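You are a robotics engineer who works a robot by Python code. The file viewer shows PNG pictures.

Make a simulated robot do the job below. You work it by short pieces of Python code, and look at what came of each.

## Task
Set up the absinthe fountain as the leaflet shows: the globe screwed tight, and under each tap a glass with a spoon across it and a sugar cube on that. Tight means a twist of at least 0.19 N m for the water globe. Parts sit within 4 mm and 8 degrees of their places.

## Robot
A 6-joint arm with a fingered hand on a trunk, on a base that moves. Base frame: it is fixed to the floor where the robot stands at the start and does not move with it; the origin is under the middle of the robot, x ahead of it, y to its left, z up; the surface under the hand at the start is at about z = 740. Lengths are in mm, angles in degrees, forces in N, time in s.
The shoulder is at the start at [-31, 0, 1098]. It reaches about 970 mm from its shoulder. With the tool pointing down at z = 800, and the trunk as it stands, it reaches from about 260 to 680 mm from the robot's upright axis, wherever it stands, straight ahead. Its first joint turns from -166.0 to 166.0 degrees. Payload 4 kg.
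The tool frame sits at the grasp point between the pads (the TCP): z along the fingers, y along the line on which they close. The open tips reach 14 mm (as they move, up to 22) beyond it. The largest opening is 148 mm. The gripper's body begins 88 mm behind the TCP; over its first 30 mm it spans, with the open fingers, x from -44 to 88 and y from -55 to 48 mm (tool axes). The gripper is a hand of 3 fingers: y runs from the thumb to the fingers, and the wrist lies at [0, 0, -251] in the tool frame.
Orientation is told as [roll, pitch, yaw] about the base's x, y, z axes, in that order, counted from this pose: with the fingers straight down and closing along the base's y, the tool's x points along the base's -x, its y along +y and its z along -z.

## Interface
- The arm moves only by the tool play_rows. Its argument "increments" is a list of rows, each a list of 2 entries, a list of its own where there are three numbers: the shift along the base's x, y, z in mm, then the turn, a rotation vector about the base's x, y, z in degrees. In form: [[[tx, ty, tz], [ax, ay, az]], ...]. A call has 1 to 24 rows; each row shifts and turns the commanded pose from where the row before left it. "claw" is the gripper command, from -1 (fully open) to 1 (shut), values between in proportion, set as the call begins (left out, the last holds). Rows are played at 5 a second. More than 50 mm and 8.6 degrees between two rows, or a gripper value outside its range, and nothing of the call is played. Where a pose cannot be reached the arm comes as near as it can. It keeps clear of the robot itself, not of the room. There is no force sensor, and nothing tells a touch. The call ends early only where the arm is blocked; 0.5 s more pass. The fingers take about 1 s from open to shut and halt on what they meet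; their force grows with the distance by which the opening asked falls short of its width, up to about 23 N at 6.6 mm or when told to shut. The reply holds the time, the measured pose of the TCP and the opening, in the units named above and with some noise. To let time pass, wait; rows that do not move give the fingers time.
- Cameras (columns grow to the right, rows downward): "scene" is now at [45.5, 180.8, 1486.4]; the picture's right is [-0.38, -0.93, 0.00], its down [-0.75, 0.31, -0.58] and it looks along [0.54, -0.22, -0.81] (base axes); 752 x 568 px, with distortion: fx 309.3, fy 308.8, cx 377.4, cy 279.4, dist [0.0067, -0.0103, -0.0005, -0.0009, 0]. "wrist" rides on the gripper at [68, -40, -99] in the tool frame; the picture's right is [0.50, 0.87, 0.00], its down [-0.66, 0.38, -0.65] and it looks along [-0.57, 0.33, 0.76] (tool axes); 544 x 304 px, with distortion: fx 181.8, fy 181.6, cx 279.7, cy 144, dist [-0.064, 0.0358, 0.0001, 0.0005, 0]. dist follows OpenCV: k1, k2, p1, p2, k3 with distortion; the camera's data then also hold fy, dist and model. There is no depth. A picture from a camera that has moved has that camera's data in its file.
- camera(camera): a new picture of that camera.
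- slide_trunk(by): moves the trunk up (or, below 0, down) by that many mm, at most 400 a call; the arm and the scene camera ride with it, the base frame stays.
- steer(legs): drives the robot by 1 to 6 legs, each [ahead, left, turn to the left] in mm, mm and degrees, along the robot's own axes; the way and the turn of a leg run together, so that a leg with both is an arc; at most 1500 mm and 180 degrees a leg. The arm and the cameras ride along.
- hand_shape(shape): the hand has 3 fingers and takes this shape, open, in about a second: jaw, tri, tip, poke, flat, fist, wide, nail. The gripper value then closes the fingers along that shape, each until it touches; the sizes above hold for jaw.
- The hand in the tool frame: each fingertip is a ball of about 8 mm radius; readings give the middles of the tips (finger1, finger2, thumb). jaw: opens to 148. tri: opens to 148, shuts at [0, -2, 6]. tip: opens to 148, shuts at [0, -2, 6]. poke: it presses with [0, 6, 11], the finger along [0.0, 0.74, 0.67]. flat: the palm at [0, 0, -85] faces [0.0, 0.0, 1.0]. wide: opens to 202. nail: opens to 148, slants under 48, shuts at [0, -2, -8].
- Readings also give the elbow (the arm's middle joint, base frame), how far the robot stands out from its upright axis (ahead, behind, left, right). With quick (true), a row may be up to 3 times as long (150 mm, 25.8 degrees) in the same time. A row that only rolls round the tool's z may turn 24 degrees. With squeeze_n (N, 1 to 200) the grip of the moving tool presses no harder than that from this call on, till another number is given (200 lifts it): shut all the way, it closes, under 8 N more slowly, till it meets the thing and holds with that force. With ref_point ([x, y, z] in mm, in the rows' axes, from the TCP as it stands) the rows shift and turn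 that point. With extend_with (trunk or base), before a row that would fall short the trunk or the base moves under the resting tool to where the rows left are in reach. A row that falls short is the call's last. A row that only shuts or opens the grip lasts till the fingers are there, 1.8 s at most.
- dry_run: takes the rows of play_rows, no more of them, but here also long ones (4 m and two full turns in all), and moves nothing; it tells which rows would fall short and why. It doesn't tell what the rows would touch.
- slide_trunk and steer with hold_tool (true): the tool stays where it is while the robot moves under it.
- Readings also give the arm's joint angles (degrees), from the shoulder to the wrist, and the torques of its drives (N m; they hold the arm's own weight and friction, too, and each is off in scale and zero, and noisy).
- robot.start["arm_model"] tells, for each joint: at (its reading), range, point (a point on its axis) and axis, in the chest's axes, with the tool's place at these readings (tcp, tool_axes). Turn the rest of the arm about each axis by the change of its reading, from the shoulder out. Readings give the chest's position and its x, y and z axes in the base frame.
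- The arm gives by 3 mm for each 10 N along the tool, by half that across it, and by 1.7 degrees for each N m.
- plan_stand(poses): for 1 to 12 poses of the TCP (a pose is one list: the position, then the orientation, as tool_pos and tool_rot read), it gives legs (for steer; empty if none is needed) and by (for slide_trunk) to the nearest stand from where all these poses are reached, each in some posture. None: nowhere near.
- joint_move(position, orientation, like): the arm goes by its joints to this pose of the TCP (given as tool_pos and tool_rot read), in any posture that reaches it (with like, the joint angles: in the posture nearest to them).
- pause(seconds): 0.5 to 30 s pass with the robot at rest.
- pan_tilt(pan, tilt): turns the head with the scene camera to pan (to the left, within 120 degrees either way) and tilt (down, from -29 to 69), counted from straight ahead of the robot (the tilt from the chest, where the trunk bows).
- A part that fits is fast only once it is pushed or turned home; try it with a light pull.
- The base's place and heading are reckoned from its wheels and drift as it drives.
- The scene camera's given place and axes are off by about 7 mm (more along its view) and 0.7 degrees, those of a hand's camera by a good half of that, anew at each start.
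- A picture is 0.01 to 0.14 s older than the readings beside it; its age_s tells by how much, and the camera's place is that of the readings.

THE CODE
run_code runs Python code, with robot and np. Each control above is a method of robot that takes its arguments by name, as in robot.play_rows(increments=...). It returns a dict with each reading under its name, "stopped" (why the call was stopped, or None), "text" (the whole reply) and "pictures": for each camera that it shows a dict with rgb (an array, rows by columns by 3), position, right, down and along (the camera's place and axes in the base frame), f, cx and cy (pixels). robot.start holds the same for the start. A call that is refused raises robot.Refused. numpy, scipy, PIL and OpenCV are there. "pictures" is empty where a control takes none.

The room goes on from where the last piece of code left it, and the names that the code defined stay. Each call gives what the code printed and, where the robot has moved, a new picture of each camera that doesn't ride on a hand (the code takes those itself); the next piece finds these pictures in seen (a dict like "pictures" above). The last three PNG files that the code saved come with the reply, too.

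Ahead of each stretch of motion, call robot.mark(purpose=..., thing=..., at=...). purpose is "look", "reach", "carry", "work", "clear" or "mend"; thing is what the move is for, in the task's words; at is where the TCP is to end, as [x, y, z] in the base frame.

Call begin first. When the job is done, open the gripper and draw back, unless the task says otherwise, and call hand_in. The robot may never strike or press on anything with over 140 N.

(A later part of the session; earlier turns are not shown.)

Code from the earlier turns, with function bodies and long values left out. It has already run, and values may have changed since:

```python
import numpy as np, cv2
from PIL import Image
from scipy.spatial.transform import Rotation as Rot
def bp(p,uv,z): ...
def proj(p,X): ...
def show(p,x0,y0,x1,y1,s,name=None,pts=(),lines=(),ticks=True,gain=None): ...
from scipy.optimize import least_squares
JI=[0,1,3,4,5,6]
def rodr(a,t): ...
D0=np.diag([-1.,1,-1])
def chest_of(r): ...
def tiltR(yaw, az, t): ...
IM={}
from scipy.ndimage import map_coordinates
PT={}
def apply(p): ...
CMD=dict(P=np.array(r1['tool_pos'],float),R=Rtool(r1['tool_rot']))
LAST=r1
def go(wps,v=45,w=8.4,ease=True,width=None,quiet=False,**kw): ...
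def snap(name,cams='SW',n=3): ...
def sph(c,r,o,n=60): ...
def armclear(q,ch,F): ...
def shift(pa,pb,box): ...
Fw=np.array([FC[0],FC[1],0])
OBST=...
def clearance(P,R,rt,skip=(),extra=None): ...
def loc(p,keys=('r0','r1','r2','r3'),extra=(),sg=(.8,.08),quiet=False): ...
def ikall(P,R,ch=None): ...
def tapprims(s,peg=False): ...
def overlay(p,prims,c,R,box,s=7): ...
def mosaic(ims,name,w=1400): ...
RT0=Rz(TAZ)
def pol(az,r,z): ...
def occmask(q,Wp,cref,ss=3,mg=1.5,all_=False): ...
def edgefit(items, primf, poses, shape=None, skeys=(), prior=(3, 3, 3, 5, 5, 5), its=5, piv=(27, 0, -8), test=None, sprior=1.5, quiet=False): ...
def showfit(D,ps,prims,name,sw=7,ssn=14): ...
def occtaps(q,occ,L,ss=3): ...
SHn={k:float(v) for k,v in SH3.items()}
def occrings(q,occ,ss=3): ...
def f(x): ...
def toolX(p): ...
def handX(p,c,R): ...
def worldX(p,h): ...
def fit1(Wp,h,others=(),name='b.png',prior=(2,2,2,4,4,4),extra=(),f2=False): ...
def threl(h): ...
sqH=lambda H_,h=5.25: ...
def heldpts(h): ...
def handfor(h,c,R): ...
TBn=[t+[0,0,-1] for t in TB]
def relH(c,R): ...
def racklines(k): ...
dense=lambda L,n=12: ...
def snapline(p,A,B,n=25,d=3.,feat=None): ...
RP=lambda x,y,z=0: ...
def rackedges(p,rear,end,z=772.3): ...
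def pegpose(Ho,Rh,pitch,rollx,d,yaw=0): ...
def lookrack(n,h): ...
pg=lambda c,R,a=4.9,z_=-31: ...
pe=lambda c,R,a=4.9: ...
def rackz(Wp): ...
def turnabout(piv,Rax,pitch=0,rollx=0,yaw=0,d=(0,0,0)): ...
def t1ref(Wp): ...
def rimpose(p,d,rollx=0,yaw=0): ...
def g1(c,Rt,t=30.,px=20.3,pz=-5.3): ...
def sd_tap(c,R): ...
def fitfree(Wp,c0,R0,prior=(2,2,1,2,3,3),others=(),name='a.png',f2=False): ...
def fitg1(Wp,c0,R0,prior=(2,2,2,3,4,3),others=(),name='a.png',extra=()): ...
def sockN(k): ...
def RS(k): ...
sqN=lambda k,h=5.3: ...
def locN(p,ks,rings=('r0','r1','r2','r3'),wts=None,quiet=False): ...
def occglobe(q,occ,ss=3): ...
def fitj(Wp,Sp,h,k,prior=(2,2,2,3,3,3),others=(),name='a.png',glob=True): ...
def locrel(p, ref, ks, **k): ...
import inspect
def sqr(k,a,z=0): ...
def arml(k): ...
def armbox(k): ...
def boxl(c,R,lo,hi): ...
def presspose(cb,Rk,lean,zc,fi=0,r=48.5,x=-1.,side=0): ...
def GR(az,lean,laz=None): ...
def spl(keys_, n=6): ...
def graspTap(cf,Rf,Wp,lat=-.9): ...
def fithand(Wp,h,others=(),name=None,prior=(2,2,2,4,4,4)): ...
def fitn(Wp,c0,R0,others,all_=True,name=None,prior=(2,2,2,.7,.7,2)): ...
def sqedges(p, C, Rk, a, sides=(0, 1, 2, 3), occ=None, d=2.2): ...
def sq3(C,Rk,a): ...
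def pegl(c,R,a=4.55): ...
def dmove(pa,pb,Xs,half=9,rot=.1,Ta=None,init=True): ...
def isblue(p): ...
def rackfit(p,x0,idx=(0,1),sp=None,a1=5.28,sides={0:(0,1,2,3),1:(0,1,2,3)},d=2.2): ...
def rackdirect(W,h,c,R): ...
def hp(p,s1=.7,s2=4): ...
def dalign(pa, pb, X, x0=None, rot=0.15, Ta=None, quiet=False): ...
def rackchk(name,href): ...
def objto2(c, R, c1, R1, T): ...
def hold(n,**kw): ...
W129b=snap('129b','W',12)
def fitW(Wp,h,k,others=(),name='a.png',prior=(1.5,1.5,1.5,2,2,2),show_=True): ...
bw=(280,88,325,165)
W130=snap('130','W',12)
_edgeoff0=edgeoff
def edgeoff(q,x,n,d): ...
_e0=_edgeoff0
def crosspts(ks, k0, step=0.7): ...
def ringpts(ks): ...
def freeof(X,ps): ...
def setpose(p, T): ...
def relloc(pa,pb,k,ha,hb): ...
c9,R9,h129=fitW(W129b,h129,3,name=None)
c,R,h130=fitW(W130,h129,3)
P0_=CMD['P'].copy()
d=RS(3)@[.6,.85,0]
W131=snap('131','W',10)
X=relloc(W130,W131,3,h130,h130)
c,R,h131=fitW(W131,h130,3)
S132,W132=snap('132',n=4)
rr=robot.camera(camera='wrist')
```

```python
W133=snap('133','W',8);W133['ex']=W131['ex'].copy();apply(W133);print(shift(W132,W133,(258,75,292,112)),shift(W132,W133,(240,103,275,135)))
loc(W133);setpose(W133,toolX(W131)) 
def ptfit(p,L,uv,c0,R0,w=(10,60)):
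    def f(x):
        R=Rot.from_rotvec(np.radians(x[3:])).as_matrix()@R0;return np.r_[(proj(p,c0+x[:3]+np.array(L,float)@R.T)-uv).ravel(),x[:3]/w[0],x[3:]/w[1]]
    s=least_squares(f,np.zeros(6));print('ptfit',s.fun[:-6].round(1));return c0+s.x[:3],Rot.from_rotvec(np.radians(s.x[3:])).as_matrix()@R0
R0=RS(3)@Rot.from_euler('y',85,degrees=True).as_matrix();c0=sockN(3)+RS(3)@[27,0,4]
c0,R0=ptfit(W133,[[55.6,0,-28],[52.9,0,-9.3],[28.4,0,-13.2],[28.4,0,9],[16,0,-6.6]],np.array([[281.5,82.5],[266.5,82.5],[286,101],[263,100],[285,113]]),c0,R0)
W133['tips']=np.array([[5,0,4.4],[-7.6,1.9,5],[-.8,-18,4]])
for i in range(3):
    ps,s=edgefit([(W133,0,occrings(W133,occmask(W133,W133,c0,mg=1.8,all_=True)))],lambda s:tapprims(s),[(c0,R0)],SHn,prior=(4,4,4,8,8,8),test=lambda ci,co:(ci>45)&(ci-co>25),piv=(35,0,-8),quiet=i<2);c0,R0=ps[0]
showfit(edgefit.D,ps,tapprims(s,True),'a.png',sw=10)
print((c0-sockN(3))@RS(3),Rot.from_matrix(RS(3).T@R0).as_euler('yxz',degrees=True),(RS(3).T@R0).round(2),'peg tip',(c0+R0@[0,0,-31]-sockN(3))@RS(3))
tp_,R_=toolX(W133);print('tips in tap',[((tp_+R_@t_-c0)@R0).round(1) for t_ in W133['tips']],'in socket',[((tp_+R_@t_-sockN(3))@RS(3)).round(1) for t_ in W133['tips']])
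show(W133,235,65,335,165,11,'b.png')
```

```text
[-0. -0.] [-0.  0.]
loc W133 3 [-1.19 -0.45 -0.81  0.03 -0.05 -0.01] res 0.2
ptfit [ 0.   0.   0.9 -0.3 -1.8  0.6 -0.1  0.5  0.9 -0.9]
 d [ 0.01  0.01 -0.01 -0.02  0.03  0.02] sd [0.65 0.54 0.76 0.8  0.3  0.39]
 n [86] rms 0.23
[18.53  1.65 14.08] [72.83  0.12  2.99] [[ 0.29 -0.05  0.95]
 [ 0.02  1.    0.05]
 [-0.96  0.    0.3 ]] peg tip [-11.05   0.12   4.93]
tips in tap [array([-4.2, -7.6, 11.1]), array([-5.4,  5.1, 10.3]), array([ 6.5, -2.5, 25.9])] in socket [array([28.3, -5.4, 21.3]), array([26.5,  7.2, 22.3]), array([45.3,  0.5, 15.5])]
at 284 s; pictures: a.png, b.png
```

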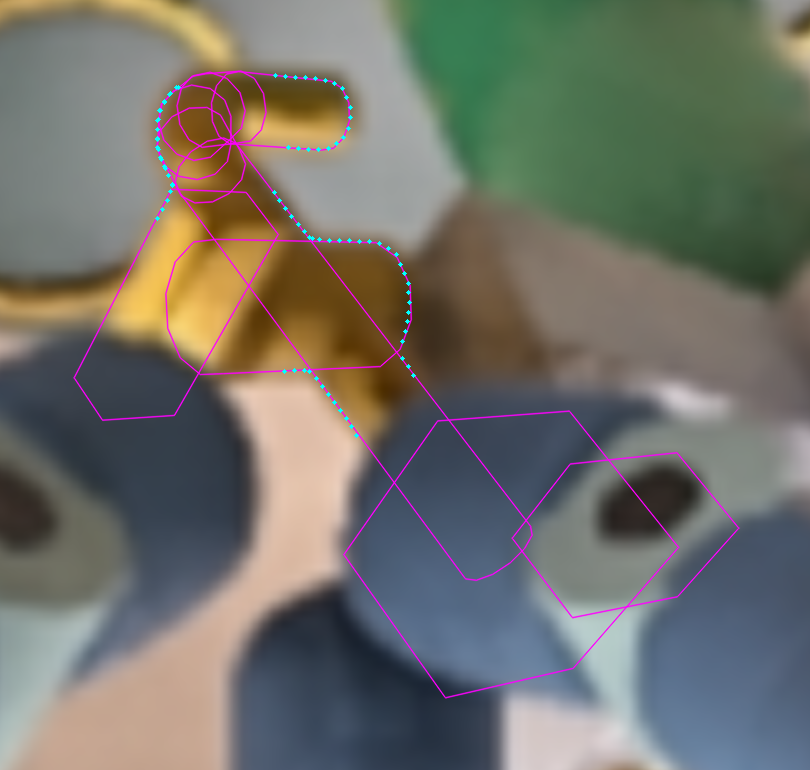

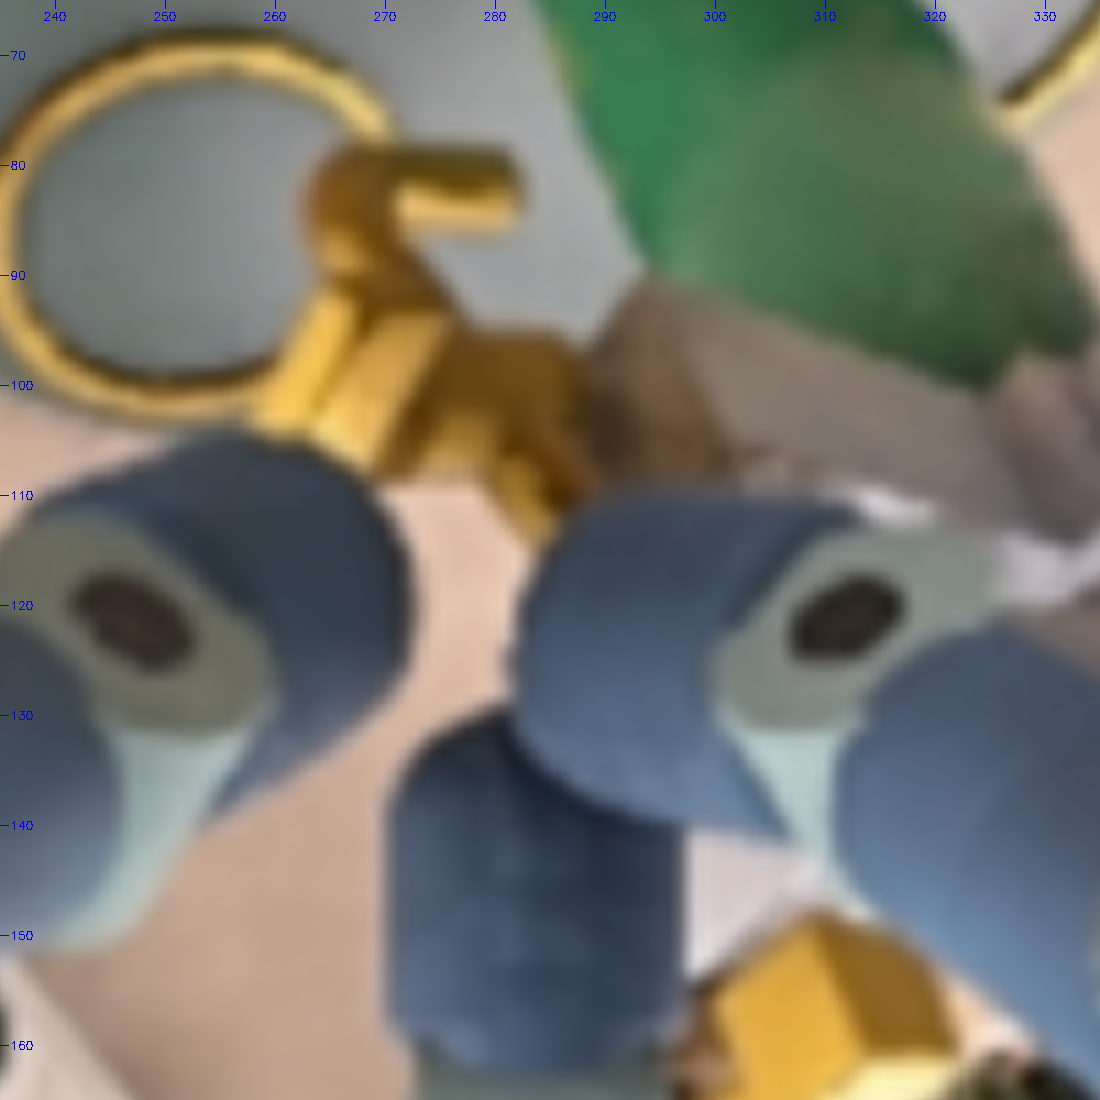

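```python
ims=[]
for i in range(56,90):
    n='W%d'%i
    if n in IM:
        im=show(IM[n],205,55,355,185,1.55,ticks=False);cv2.putText(im,n,(3,14),0,.5,(255,0,0),2);ims.append(im)
        p=IM[n];print(n,p['tool'][0],Rot.from_matrix(p['tool'][1]@D0.T).as_euler('xyz',degrees=True).round(),np.hypot(p['tips'][:,0],p['tips'][:,1]).round())
mosaic(ims,'a.png',1400)
```

```text
W56 [375.5 311.1 787. ] [23.  0. 19.] [22. 22. 42.]
W57 [375.4 310.9 786.3] [23.  0. 19.] [11. 10. 42.]
W58 [375.6 311.1 832.8] [23.  0. 19.] [11. 10. 42.]
W59 [ 585.5 -130.5  997.9] [ 22.  -1. -29.] [11.  8. 42.]
W60 [ 589.6 -126.2  981.7] [ 19.  -1. -27.] [11.  8. 42.]
W61 [ 590.  -126.9  969.4] [ 19.  -0. -27.] [ 6.  6. 28.]
W62 [ 590.  -126.9  969.4] [ 19.  -0. -27.] [ 6.  6. 28.]
W63 [ 588.6 -128.8  970.7] [ 19.  -0. -27.] [6. 5. 9.]
W64 [ 587.6 -132.7  969.8] [ 19.  -0. -27.] [6. 4. 9.]
W65 [ 585.6 -136.   970.2] [ 19.  -0. -27.] [6. 4. 9.]
W66 [ 584.3 -137.8  971.3] [ 19.  -0. -27.] [6. 4. 9.]
W67 [ 590.3 -132.5  977.3] [ 38.  -0. -25.] [6. 4. 9.]
W68 [ 595.9 -120.   984.9] [ 38.  -0. -25.] [12. 13. 13.]
W69 [ 601.1 -117.6  975.4] [ 38.  -0. -25.] [21. 23. 24.]
W70 [ 602.2 -119.4  968. ] [ 38.  -0. -25.] [14. 16. 20.]
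W71 [ 584.5 -139.3  982.7] [ 38.  -0. -25.] [15. 16. 17.]
W72 [370.2 332.2 821.1] [ -54.   -1. -161.] [15. 16. 15.]
W73 [366.7 330.  804.4] [ -58.    5. -162.] [14. 15. 15.]
W74 [367.9 327.1 801.2] [ -58.    5. -162.] [14. 15. 15.]
W75 [364.2 329.2 798.4] [ -58.    5. -162.] [14. 15. 14.]
W76 [368.6 329.  794.3] [ -62.    0. -162.] [14. 15. 14.]
W77 [367.7 335.2 833.2] [ -15.    0. -162.] [20. 20. 20.]
W78 [367.7 335.2 833.2] [ -15.    0. -162.] [20. 20. 20.]
W79 [361.5 348.8 800.7] [ -26.   -1. -162.] [22. 22. 23.]
W80 [362.3 351.7 803.1] [ -26.   -1. -162.] [16. 18.  5.]
W81 [364.9 340.4 805.7] [ -50.    1. -162.] [15. 16.  4.]
W82 [365.6 335.7 805.2] [ -60.    1. -162.] [14. 15.  6.]
W83 [366.5 336.  805.3] [ -60.    1. -162.] [14. 15.  6.]
W84 [366.1 338.6 807.6] [ -60.    1. -162.] [14. 16.  4.]
W85 [366.3 335.8 801.9] [ -64.    1. -162.] [16. 16.  4.]
W86 [367.  335.1 792.7] [ -66.    1. -162.] [16. 16.  4.]
W87 [355.  369.4 799.1] [  33.    0. -161.] [48. 48. 49.]
W88 [356.  366.  785.4] [  34.   -0. -161.] [14. 13. 47.]
W89 [356.1 365.7 785.3] [  34.   -0. -161.] [ 9. 11. 46.]
at 284 s; pictures: a.png
```

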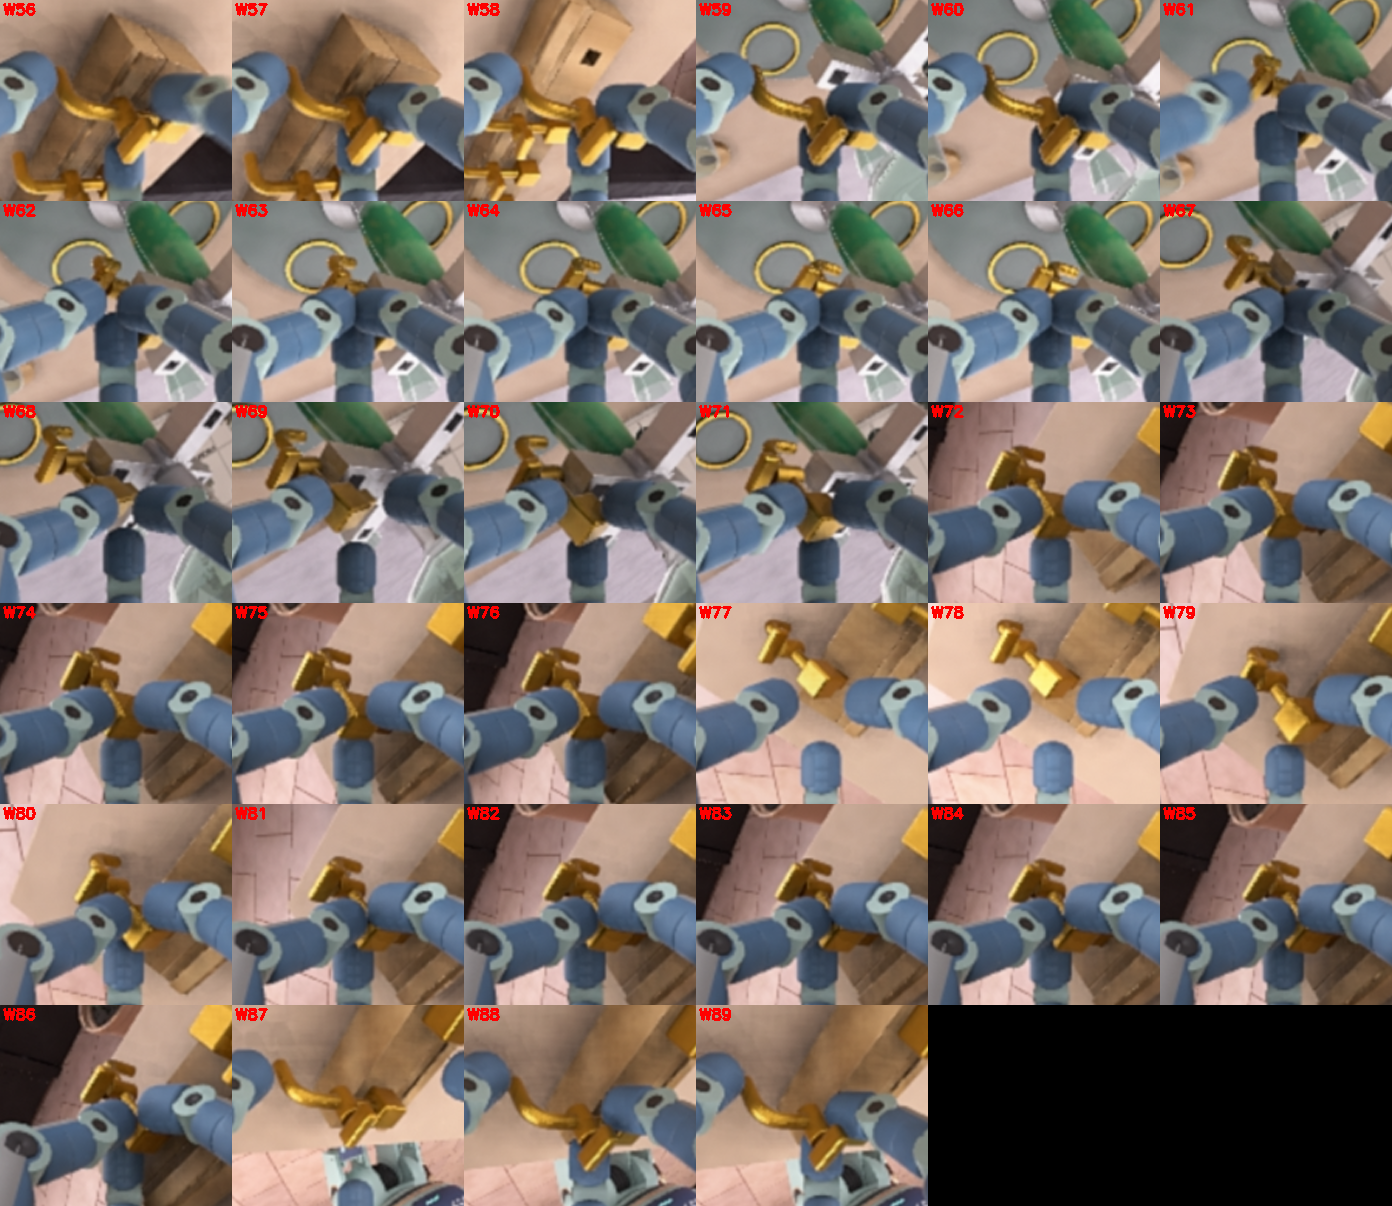

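```python
cH,RHg=c0,R0
def fitany(Wp,c0,R0,prior=(4,4,4,8,8,8),name=None,rings=True,others=(),mg=1.8):
    for i in range(4):
        o=occtaps(Wp,occmask(Wp,Wp,c0,mg=mg,all_=True),others)
        ps,s=edgefit([(Wp,0,occrings(Wp,o) if rings else o)],lambda s:tapprims(s),[(c0,R0)],SHn,prior=prior,test=lambda ci,co:(ci>45)&(ci-co>25),piv=(25,0,-8),quiet=i<3);c0,R0=ps[0]
    if name: showfit(edgefit.D,ps,tapprims(s,True),name,sw=8)
    return c0,R0
ims=[]
for n,p0,dx in (('W62',73,0),('W66',75,0),('W67',78,0),('W68',80,0),('W69',80,0),('W70',80,0)):
    p=IM[n];best=None
    for pp_ in (66,74,82,90):
        Ri=RS(2)@Rot.from_euler('y',pp_,degrees=True).as_matrix();ci=sockN(2)+RS(2)@[13,0,2]-Ri@[10,0,-9.]
        import io,contextlib
        with contextlib.redirect_stdout(io.StringIO()): c_,R_=fitany(p,ci,Ri)
        nn=len(edgefit.D[0][2]) if edgefit.D else 0
        if best is None or nn>best[0]: best=(nn,c_,R_)
    nn,c_,R_=best;tp_,Rt_=toolX(p)
    print(n,nn,((c_-sockN(2))@RS(2)).round(1),Rot.from_matrix(RS(2).T@R_).as_euler('YXZ',degrees=True).round(1),'tips in tap',[((tp_+Rt_@t_-c_)@R_).round(1).tolist() for t_ in p['tips']])
    ims.append(overlay(p,tapprims(SHn,True),c_,R_,(225,55,335,150),4))
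mosaic(ims,'a.png')
```

```text
W62 72 [18.2 -0.4 16. ] [73.5 10.2  1.9] tips in tap [[2.7, -6.2, 10.3], [4.9, 4.9, 10.2], [19.9, 1.9, 31.2]]
W66 74 [25.8  3.2  9.9] [92.1 -0.1  0.3] tips in tap [[-4.0, -11.1, 9.3], [-3.3, -1.6, 11.4], [-1.9, -6.7, 20.7]]
W67 122 [21.   2.4 15.1] [76.5  7.6 -1.2] tips in tap [[-4.7, -6.4, 8.6], [-3.3, 3.2, 8.2], [3.4, -0.4, 15.8]]
W68 162 [19.6  5.8 12.1] [78.9  0.4 -0.2] tips in tap [[-20.3, -14.3, -3.6], [-20.2, 7.2, -3.7], [-6.2, -4.5, 8.1]]
W69 140 [22.5  3.5 14.6] [79.6 -0.1  1. ] tips in tap [[-14.4, -17.4, -16.6], [-14.6, 20.8, -16.8], [10.7, 0.4, 6.2]]
W70 138 [20.3  7.3 12.2] [79.9 -0.7 -1.5] tips in tap [[-6.6, -14.8, -12.3], [-7.8, 12.5, -11.3], [12.1, -1.5, 6.5]]
at 284 s; pictures: a.png
```

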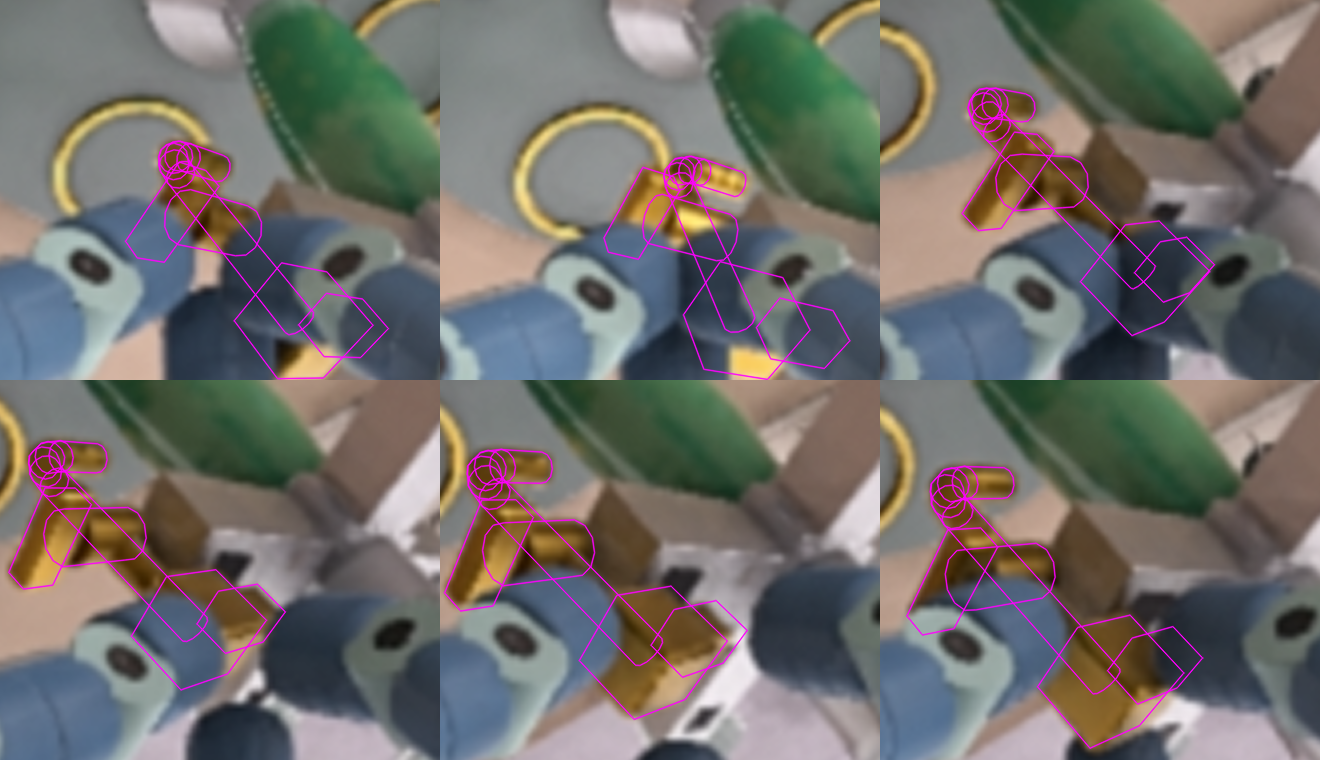

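```python
def g3(c,Rt,t=-55.,px=0,pz=-5.5,ry=8.6):
    R=Rt@tiltR(90,0,t);return c+Rt@[px,0,pz]-R@[0,ry,6.0],R
Rh79=RS(3)@Rot.from_euler('y',79,degrees=True).as_matrix();ch79=sockN(3)+RS(3)@[19.5,1.3,12.7]
OBST['H']=sd_tap(ch79,Rh79)
for t in (-57,-55,-52,-48):
    P,R_=g3(ch79,Rh79,t)
    for r_ in (22,[17,17,12.5]):
        print(t,r_,P.round(),ikall(P,R_),{k:(round(float(v[0]),1),str(v[1])) for k,v in clearance(P,R_,r_).items() if v[0]<12})
for i in(0,1):
    P,R_=g3(TBn[i],RT0,-55);print(i,P,ikall(P,R_),{k:(round(float(v[0]),1),str(v[1])) for k,v in clearance(P,R_,[17,17,12.5]).items() if v[0]<25},'wrist',P-R_[:,2]*251)
print(CMD['P'],toolX(W133)[0])
Image.fromarray(cv2.resize(S132['rgb'][150:480,0:400],None,fx=3,fy=3,interpolation=cv2.INTER_CUBIC)).save('a.png')
```

```text
-57 22 [686. -87. 965.] [  29.   32.   85.   16.   75. -157.] {'globe': (3.7, 'palm'), 'cross': (6.0, 'f1tip'), 'H': (3.0, 'f2tip')}
-57 [17, 17, 12.5] [686. -87. 965.] [  29.   32.   85.   16.   75. -157.] {'globe': (3.7, 'palm'), 'cross': (4.5, 'f1tip'), 'H': (-1.4, 'f2tip')}
-55 22 [686. -87. 965.] [  30.   33.   84.   16.   78. -157.] {'globe': (7.1, 'palm'), 'cross': (6.0, 'f1tip'), 'H': (3.0, 'f1tip')}
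-55 [17, 17, 12.5] [686. -87. 965.] [  30.   33.   84.   16.   78. -157.] {'globe': (7.1, 'palm'), 'cross': (4.5, 'f1tip'), 'H': (-1.4, 'f1tip')}
-52 22 [686. -87. 965.] [  30.   35.   81.   17.   81. -158.] {'cross': (6.1, 'f1tip'), 'H': (1.4, 'f3tip')}
-52 [17, 17, 12.5] [686. -87. 965.] [  30.   35.   81.   17.   81. -158.] {'cross': (4.4, 'f1tip'), 'H': (-1.4, 'f2tip')}
-48 22 [686. -87. 964.] [  31.   38.   78.   19.   86. -158.] {'cross': (6.3, 'f1tip'), 'H': (-0.8, 'f3tip')}
-48 [17, 17, 12.5] [686. -87. 964.] [  31.   38.   78.   19.   86. -158.] {'cross': (4.4, 'f1tip'), 'H': (-1.4, 'f2tip')}
0 [366.43 339.57 793.43] none 62 {'rack': (2.8, 'f1tip')} wrist [300.51 534.32 937.4 ]
1 [418.9  357.33 793.43] none 62 {'tap2': (12.2, 'f2mid'), 'rack': (2.8, 'f1tip')} wrist [352.98 552.08 937.4 ]
[688.38 -90.64 977.1 ] [690.02 -91.38 977.24]
at 284 s; pictures: a.png
```

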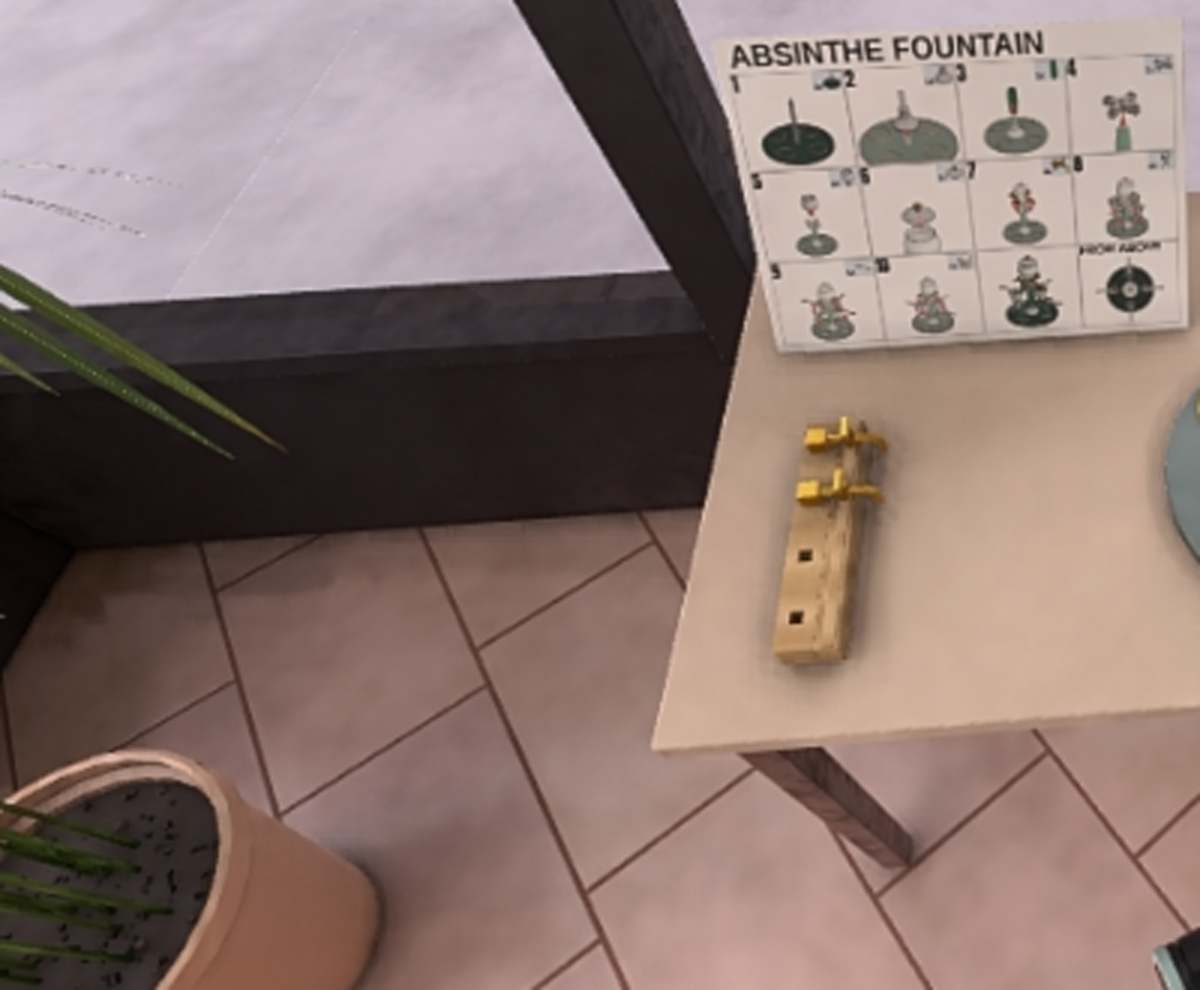

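```python
Pn,Rn=g3(ch79,Rh79,-55)
robot.mark(purpose='mend',thing='tap 2',at=np.round(Pn).tolist())
er=RS(3)[:,0]
Pb=CMD['P']+er*5.5+[0,0,1.5]
r=go([(Pb,CMD['R'])],v=1.5,ease=False)
W134=snap('134','W',3)
r=go([(Pb+RS(3)@[.5,1,0],Rn)],v=1.5,w=1.5,ease=False,width=29)
W135,S135=snap('135','WS',8)
W135['ex']=W133['ex']*0;apply(W135);locN(W135,[2],wts={2:.3})
cH,RHg=fitany(W135,ch79,Rh79,name='a.png')
print((cH-sockN(3))@RS(3),Rot.from_matrix(RS(3).T@RHg).as_euler('YXZ',degrees=True))
tp_,R_=toolX(W135);print('tips in tap',[((tp_+R_@t_-cH)@RHg).round(1) for t_ in W135['tips']])
mosaic([show(W134,225,55,345,165,5.5),show(W135,225,55,345,165,5.5,lines=armbox(3))],'b.png')
```

```text
t 284.9 pos [693.6, -93.2, 978.4] rot [21.4, -3.6, 64.9] err [ 0.22 -0.36 -0.2 ] [-0.13  0.12  0.  ] w 0.1  
  tips [[6.0, 2.0, 8.1], [-4.9, 3.1, 7.0], [0.2, -8.4, 6.4]] q [31.4, 30.2, 0.0, 85.6, 18.5, 74.9, -159.4] tau [1.61, -19.21, -0.07, -5.66, 0.22, 0.3, -0.11]
t 286.1 pos [694.1, -93.0, 978.6] rot [23.8, 0.0, 66.1] err [-0.18 -0.86  0.  ] [-0.11 -0.21 -0.02] w 28.3  
  tips [[19.9, 10.7, 5.5], [-19.4, 10.7, 5.5], [-0.4, -22.0, 5.7]] q [30.3, 32.9, 0.0, 81.1, 15.9, 80.0, -156.9] tau [1.78, -19.44, -0.27, -5.76, 0.14, 0.34, -0.01]
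loc W135 3 [-0.3  -0.26  0.57 -0.05  0.03 -0.03] res 0.35
   res [(2, [0.1, 0.15])]
 d [0. 0. 0. 0. 0. 0.] sd [4. 4. 4. 8. 8. 8.]
 n [0] rms 0.00
[19.5  1.3 12.7] [79.  0.  0.]
tips in tap [array([-12. , -21.3,   6.1]), array([-12. ,  18. ,   6.1]), array([ 6.9, -1. , 32.8])]
at 286 s; pictures: scene, a.png, b.png
```

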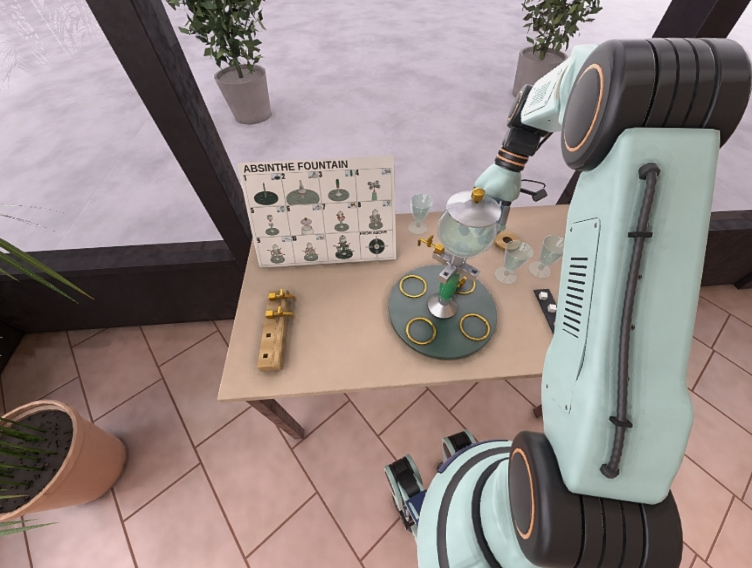

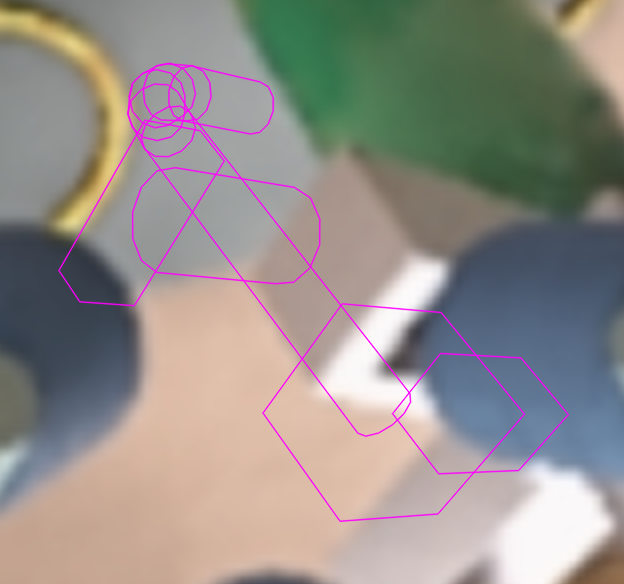

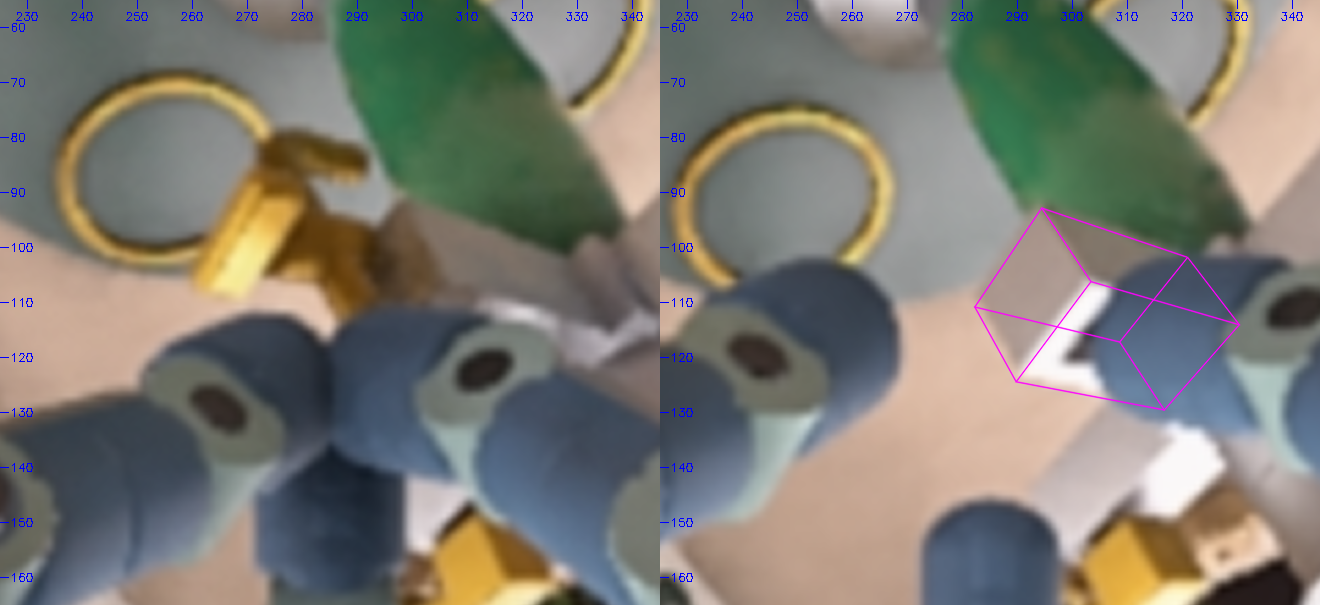

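```python
S136,W136=snap('136',n=8);W136['ex']=W135['ex'].copy();apply(W136);locN(S136,[1,2],rings=('r0','r1','r2'))
show(S136,420,250,500,330,12,'a.png')
Image.fromarray(cv2.resize(W136['rgb'],None,fx=2.4,fy=2.4,interpolation=cv2.INTER_CUBIC)).save('b.png')
```

```text
loc S136 5 [ 0.04  0.08 -0.3  -0.    0.   -0.01] res 0.2
   res [(1, [0.1, -0.2]), (2, [-0.18, 0.2])]
at 286 s; pictures: a.png, b.png
```

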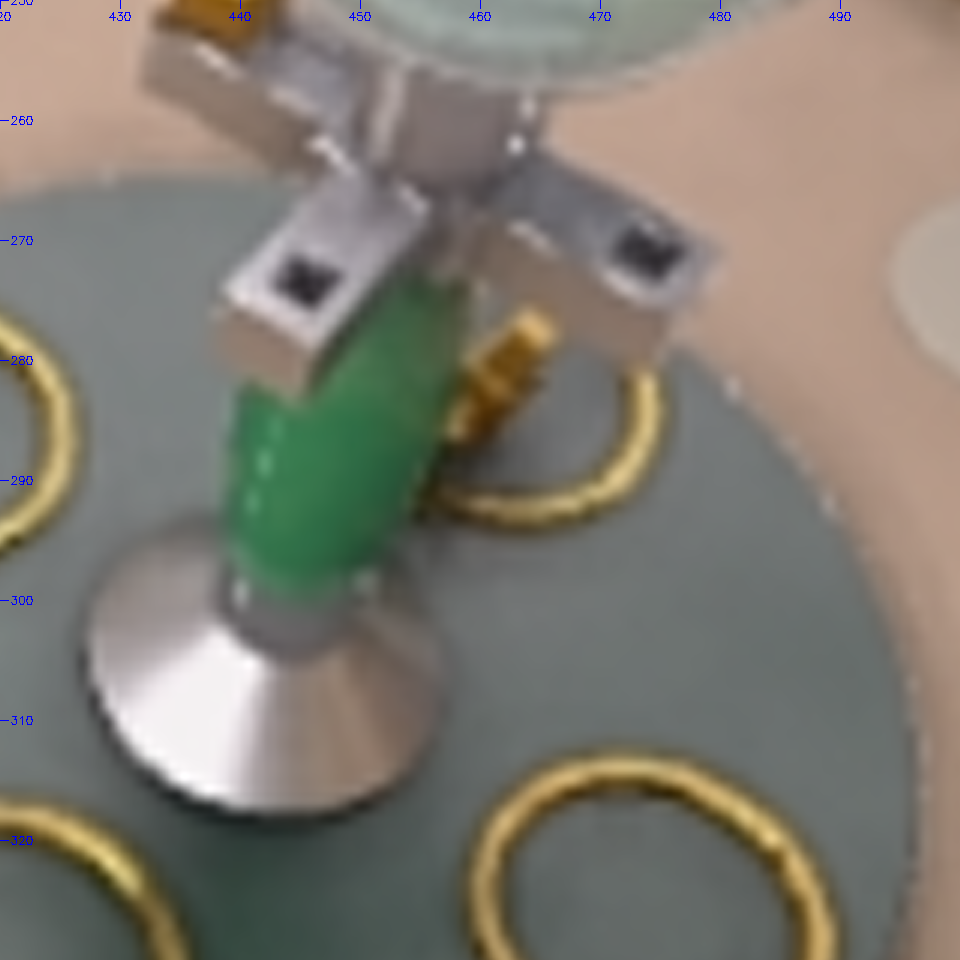

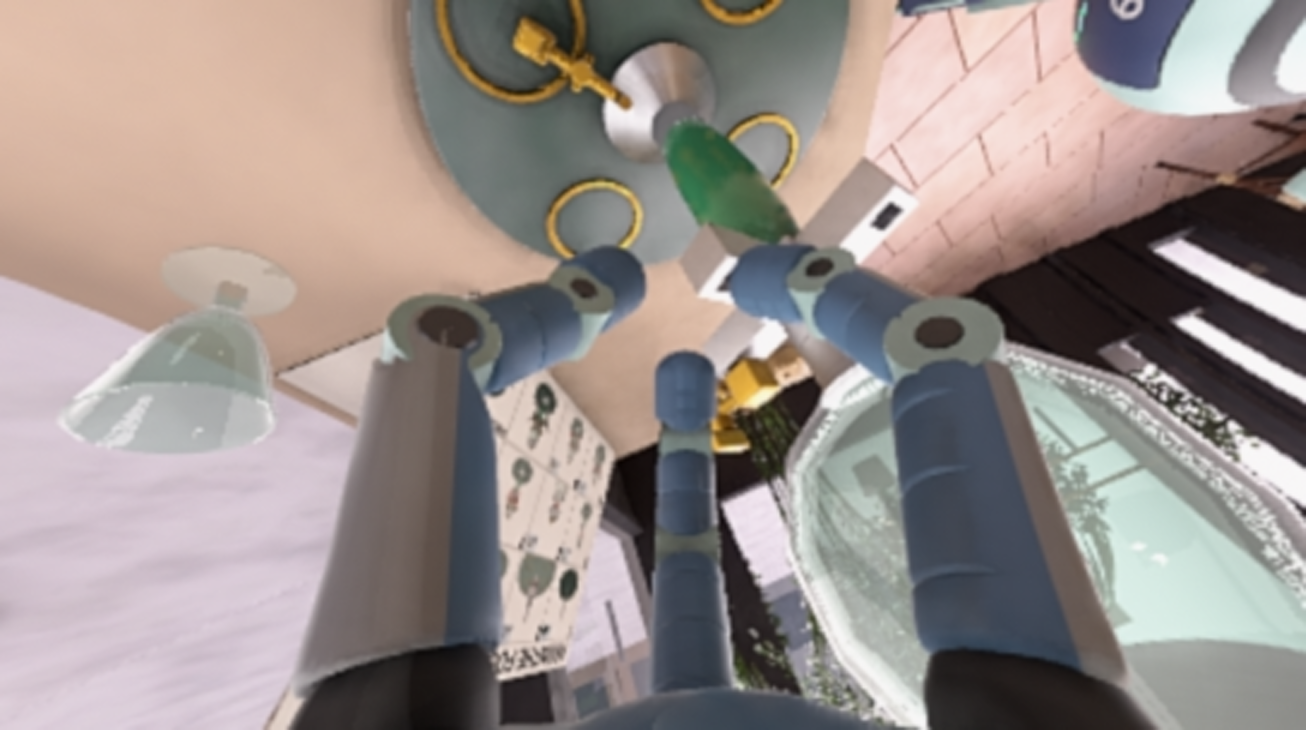

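```python
bw=(200,0,280,60)
show(W136,*bw,14,'b.png')
B=bp(W136,(222,16),770);Sp=bp(W136,(261,42),800);print((B-Fw[0]*np.array([1,0,0])-[0,Fw[1],0])@RS(3),(Sp-np.r_[Fw[:2],0])@RS(3),Fw)
```

```text
[ 91.4   -4.96 770.  ] [ 41.46  -4.1  800.  ] [621.51 -60.22   0.  ]
at 286 s; pictures: b.png
```

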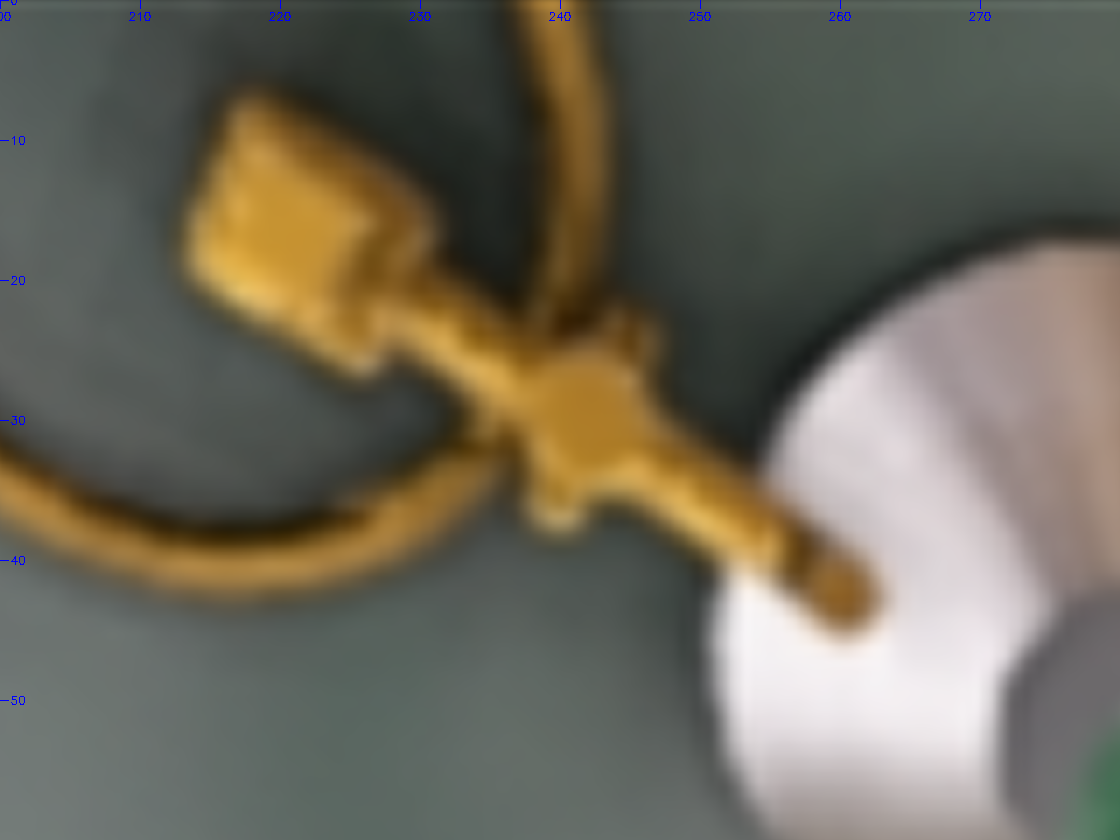

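```python
R0=RS(3)@Rot.from_euler('y',200,degrees=True).as_matrix();c0=Fw+RS(3)@[85,-5,762]
L=np.array([[0,0,-31],[28.4,0,-13.2],[55.6,0,-28],[28.4,9.7,10],[28.4,-9.7,10]]);UVw=np.array([[220.5,16.5],[242,30],[260.3,42.5],[240,37],[245.3,23.5]])
def f(x):
    R=Rot.from_rotvec(np.radians(x[3:])).as_matrix()@R0;c_=c0+x[:3]
    return np.r_[(proj(W136,c_+L@R.T)-UVw).ravel(),(proj(S136,c_+R@[0,0,-31.])-[464.7,277.3])*2,x[:3]/30,x[3:]/60]
s=least_squares(f,np.zeros(6));print(s.fun[:-6].round(1));cL,RL=c0+s.x[:3],Rot.from_rotvec(np.radians(s.x[3:])).as_matrix()@R0
def occstem(q,occ):
    occ=occ.copy()
    if q['cam']=='scene':
        for z,r_ in ((840,14),(860,20),(880,23),(900,22),(920,17)): cv2.fillConvexPoly(occ,cv2.convexHull(np.round(proj(q,sph(Fw+[0,0,z],r_,q['position'],20))*3).astype(np.int32)),1)
    return occ
for i in range(3):
    it=[(q,0,occstem(q,occrings(q,occmask(q,None,cL)))) for q in (W136,S136)]
    ps,s_=edgefit(it,lambda s:tapprims(s,True),[(cL,RL)],SHn,prior=(3,3,3,6,6,6),test=lambda ci,co:(ci>45)&(ci-co>25),piv=(25,0,-8),quiet=i<2);cL,RL=ps[0]
showfit(edgefit.D,ps,tapprims(s_,True),'a.png',sw=12,ssn=20)
Fz=np.r_[Fw[:2],0]
print('c',(cL-Fz)@RS(3),(RS(3).T@RL).round(2),Rot.from_matrix(RS(3).T@RL).as_euler('ZYX',degrees=True))
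for n,l in dict(pegtip=[0,0,-31],blockedge=[-7.5,0,0],h1=[26,9.7,12.4],h2=[26,-9.7,12.4],spout=[55.6,0,-28],bend=[53,0,-9],valve=[28.4,0,-13.2]).items(): print(n,((cL+RL@np.array(l,float)-Fz)@RS(3)).round(1))
```

```text
[-0.4 -0.1  0.1  0.3  0.4  0.  -0.4 -0.2  0.2  0.  -0.1  0.1]
 d [ 0.07 -0.02 -0.64  0.14 -0.18  0.01] sd [0.14 0.07 0.68 0.48 0.39 0.16]
 n [158, 23] rms 0.41
c [ 88.85  -3.02 765.64] [[-0.91  0.11 -0.39]
 [ 0.04  0.98  0.2 ]
 [ 0.4   0.16 -0.9 ]] [177.55 -23.88 169.63]
pegtip [100.9  -9.1 793.5]
blockedge [ 95.7  -3.3 762.6]
h1 [ 61.4   9.9 766.6]
h2 [ 59.1  -9.1 763.4]
spout [ 49.   -6.4 813.3]
bend [ 43.9  -2.7 795.2]
valve [ 68.1  -4.5 789. ]
at 286 s; pictures: a.png
```

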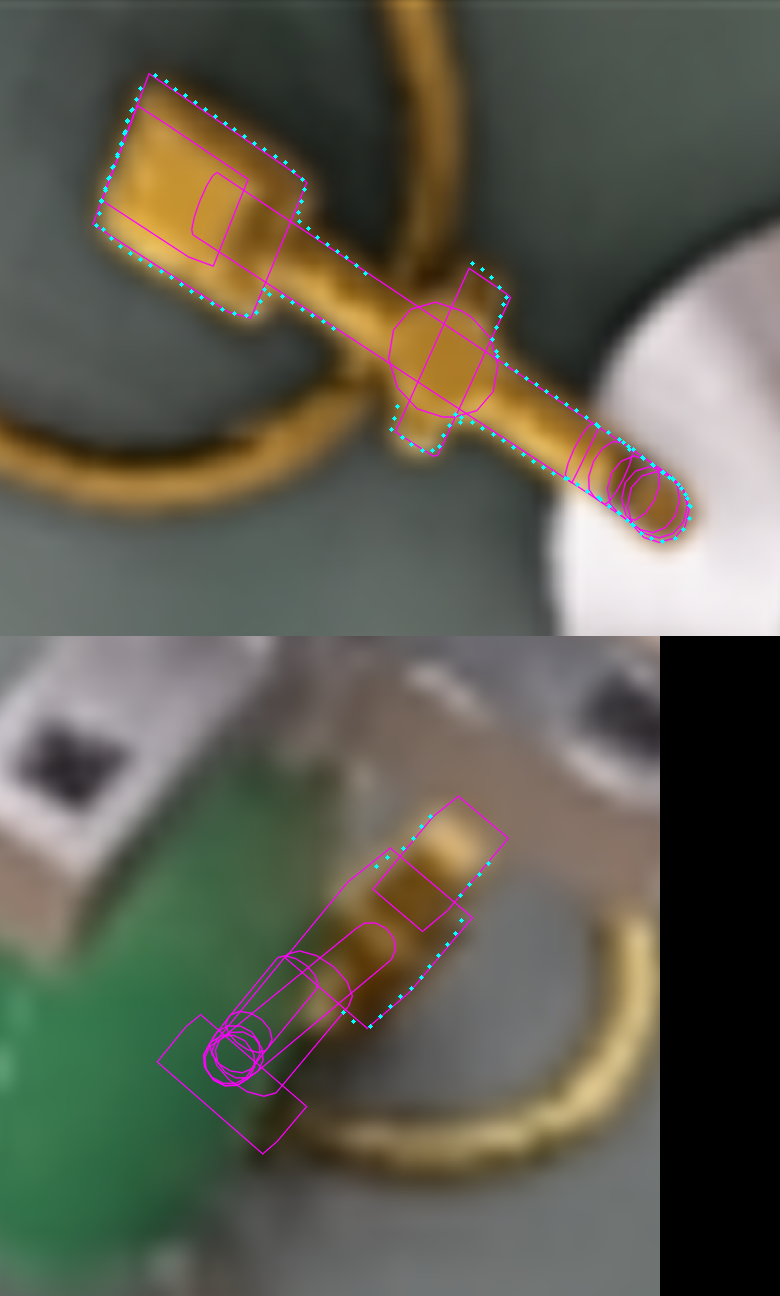

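```python
cL2=cL+(W136['position']-cL)/np.linalg.norm(W136['position']-cL)*-2.5
OBST.pop('H');OBST['L']=sd_tap(cL2,RL)
print(((cL2+RL@[-7.5,0,0]-Fz)@RS(3)).round(1))
ch=chest_of(LAST)
def qfull(j): 
    q=np.zeros(7);q[JI]=j;return q
for Lo in (0,4,8,12):
  for sd in (9,15,20):
    R_=RS(3)@rodr(np.array([1.,0,0]),np.radians(sd))@tiltR(90,0,Lo);P=cL2+RL@[3,0,-9.5]-R_@[0,8.6,6]
    j=ikall(P,R_);print(Lo,sd,P.round(),j,'arm %.0f'%armclear(qfull(j),ch,Fw),{k:(round(float(v[0]),1),str(v[1])) for k,v in clearance(P,R_,22).items() if v[0]<30})
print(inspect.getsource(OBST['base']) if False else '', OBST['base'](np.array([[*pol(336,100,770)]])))
```

```text
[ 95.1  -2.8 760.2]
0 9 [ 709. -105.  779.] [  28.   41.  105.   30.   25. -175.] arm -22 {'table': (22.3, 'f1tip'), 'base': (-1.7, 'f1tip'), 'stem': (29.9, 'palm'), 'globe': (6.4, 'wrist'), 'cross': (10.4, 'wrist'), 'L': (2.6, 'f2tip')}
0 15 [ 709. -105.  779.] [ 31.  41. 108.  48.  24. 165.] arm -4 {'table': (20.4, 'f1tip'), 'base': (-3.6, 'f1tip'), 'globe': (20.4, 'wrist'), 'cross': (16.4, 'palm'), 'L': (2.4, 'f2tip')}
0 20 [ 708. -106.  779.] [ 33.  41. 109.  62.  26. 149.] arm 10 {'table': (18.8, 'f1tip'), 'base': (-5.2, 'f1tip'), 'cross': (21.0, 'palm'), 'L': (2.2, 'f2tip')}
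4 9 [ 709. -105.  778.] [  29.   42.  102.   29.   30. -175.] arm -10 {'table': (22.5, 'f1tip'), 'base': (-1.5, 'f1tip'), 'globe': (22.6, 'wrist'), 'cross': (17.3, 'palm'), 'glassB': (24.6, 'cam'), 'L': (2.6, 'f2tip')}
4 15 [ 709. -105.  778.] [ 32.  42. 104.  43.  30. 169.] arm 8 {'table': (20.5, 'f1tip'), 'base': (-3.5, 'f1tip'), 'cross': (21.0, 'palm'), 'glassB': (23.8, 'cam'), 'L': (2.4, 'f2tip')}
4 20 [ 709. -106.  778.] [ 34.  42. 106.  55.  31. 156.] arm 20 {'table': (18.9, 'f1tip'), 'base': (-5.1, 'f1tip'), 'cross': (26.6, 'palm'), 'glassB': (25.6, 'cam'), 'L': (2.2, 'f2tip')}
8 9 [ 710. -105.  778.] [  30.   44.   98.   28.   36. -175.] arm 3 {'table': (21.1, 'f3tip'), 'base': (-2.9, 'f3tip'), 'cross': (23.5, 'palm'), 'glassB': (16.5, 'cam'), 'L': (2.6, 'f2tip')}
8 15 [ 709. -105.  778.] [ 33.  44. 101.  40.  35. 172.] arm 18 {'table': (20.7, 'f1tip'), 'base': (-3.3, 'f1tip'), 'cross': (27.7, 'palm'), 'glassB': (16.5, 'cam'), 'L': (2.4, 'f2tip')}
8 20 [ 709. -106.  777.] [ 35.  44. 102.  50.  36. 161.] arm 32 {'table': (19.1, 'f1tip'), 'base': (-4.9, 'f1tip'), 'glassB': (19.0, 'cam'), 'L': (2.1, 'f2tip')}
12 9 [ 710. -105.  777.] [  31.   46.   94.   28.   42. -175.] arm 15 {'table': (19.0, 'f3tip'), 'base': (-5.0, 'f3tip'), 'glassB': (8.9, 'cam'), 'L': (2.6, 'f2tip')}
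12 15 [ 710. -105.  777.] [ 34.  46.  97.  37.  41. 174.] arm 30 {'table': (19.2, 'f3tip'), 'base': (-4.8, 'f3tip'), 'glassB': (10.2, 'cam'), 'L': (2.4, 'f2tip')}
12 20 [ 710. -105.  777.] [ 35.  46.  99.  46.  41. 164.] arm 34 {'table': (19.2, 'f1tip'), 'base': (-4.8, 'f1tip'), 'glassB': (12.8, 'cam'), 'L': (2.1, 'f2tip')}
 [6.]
at 286 s; pictures: none, as the robot has not moved
```

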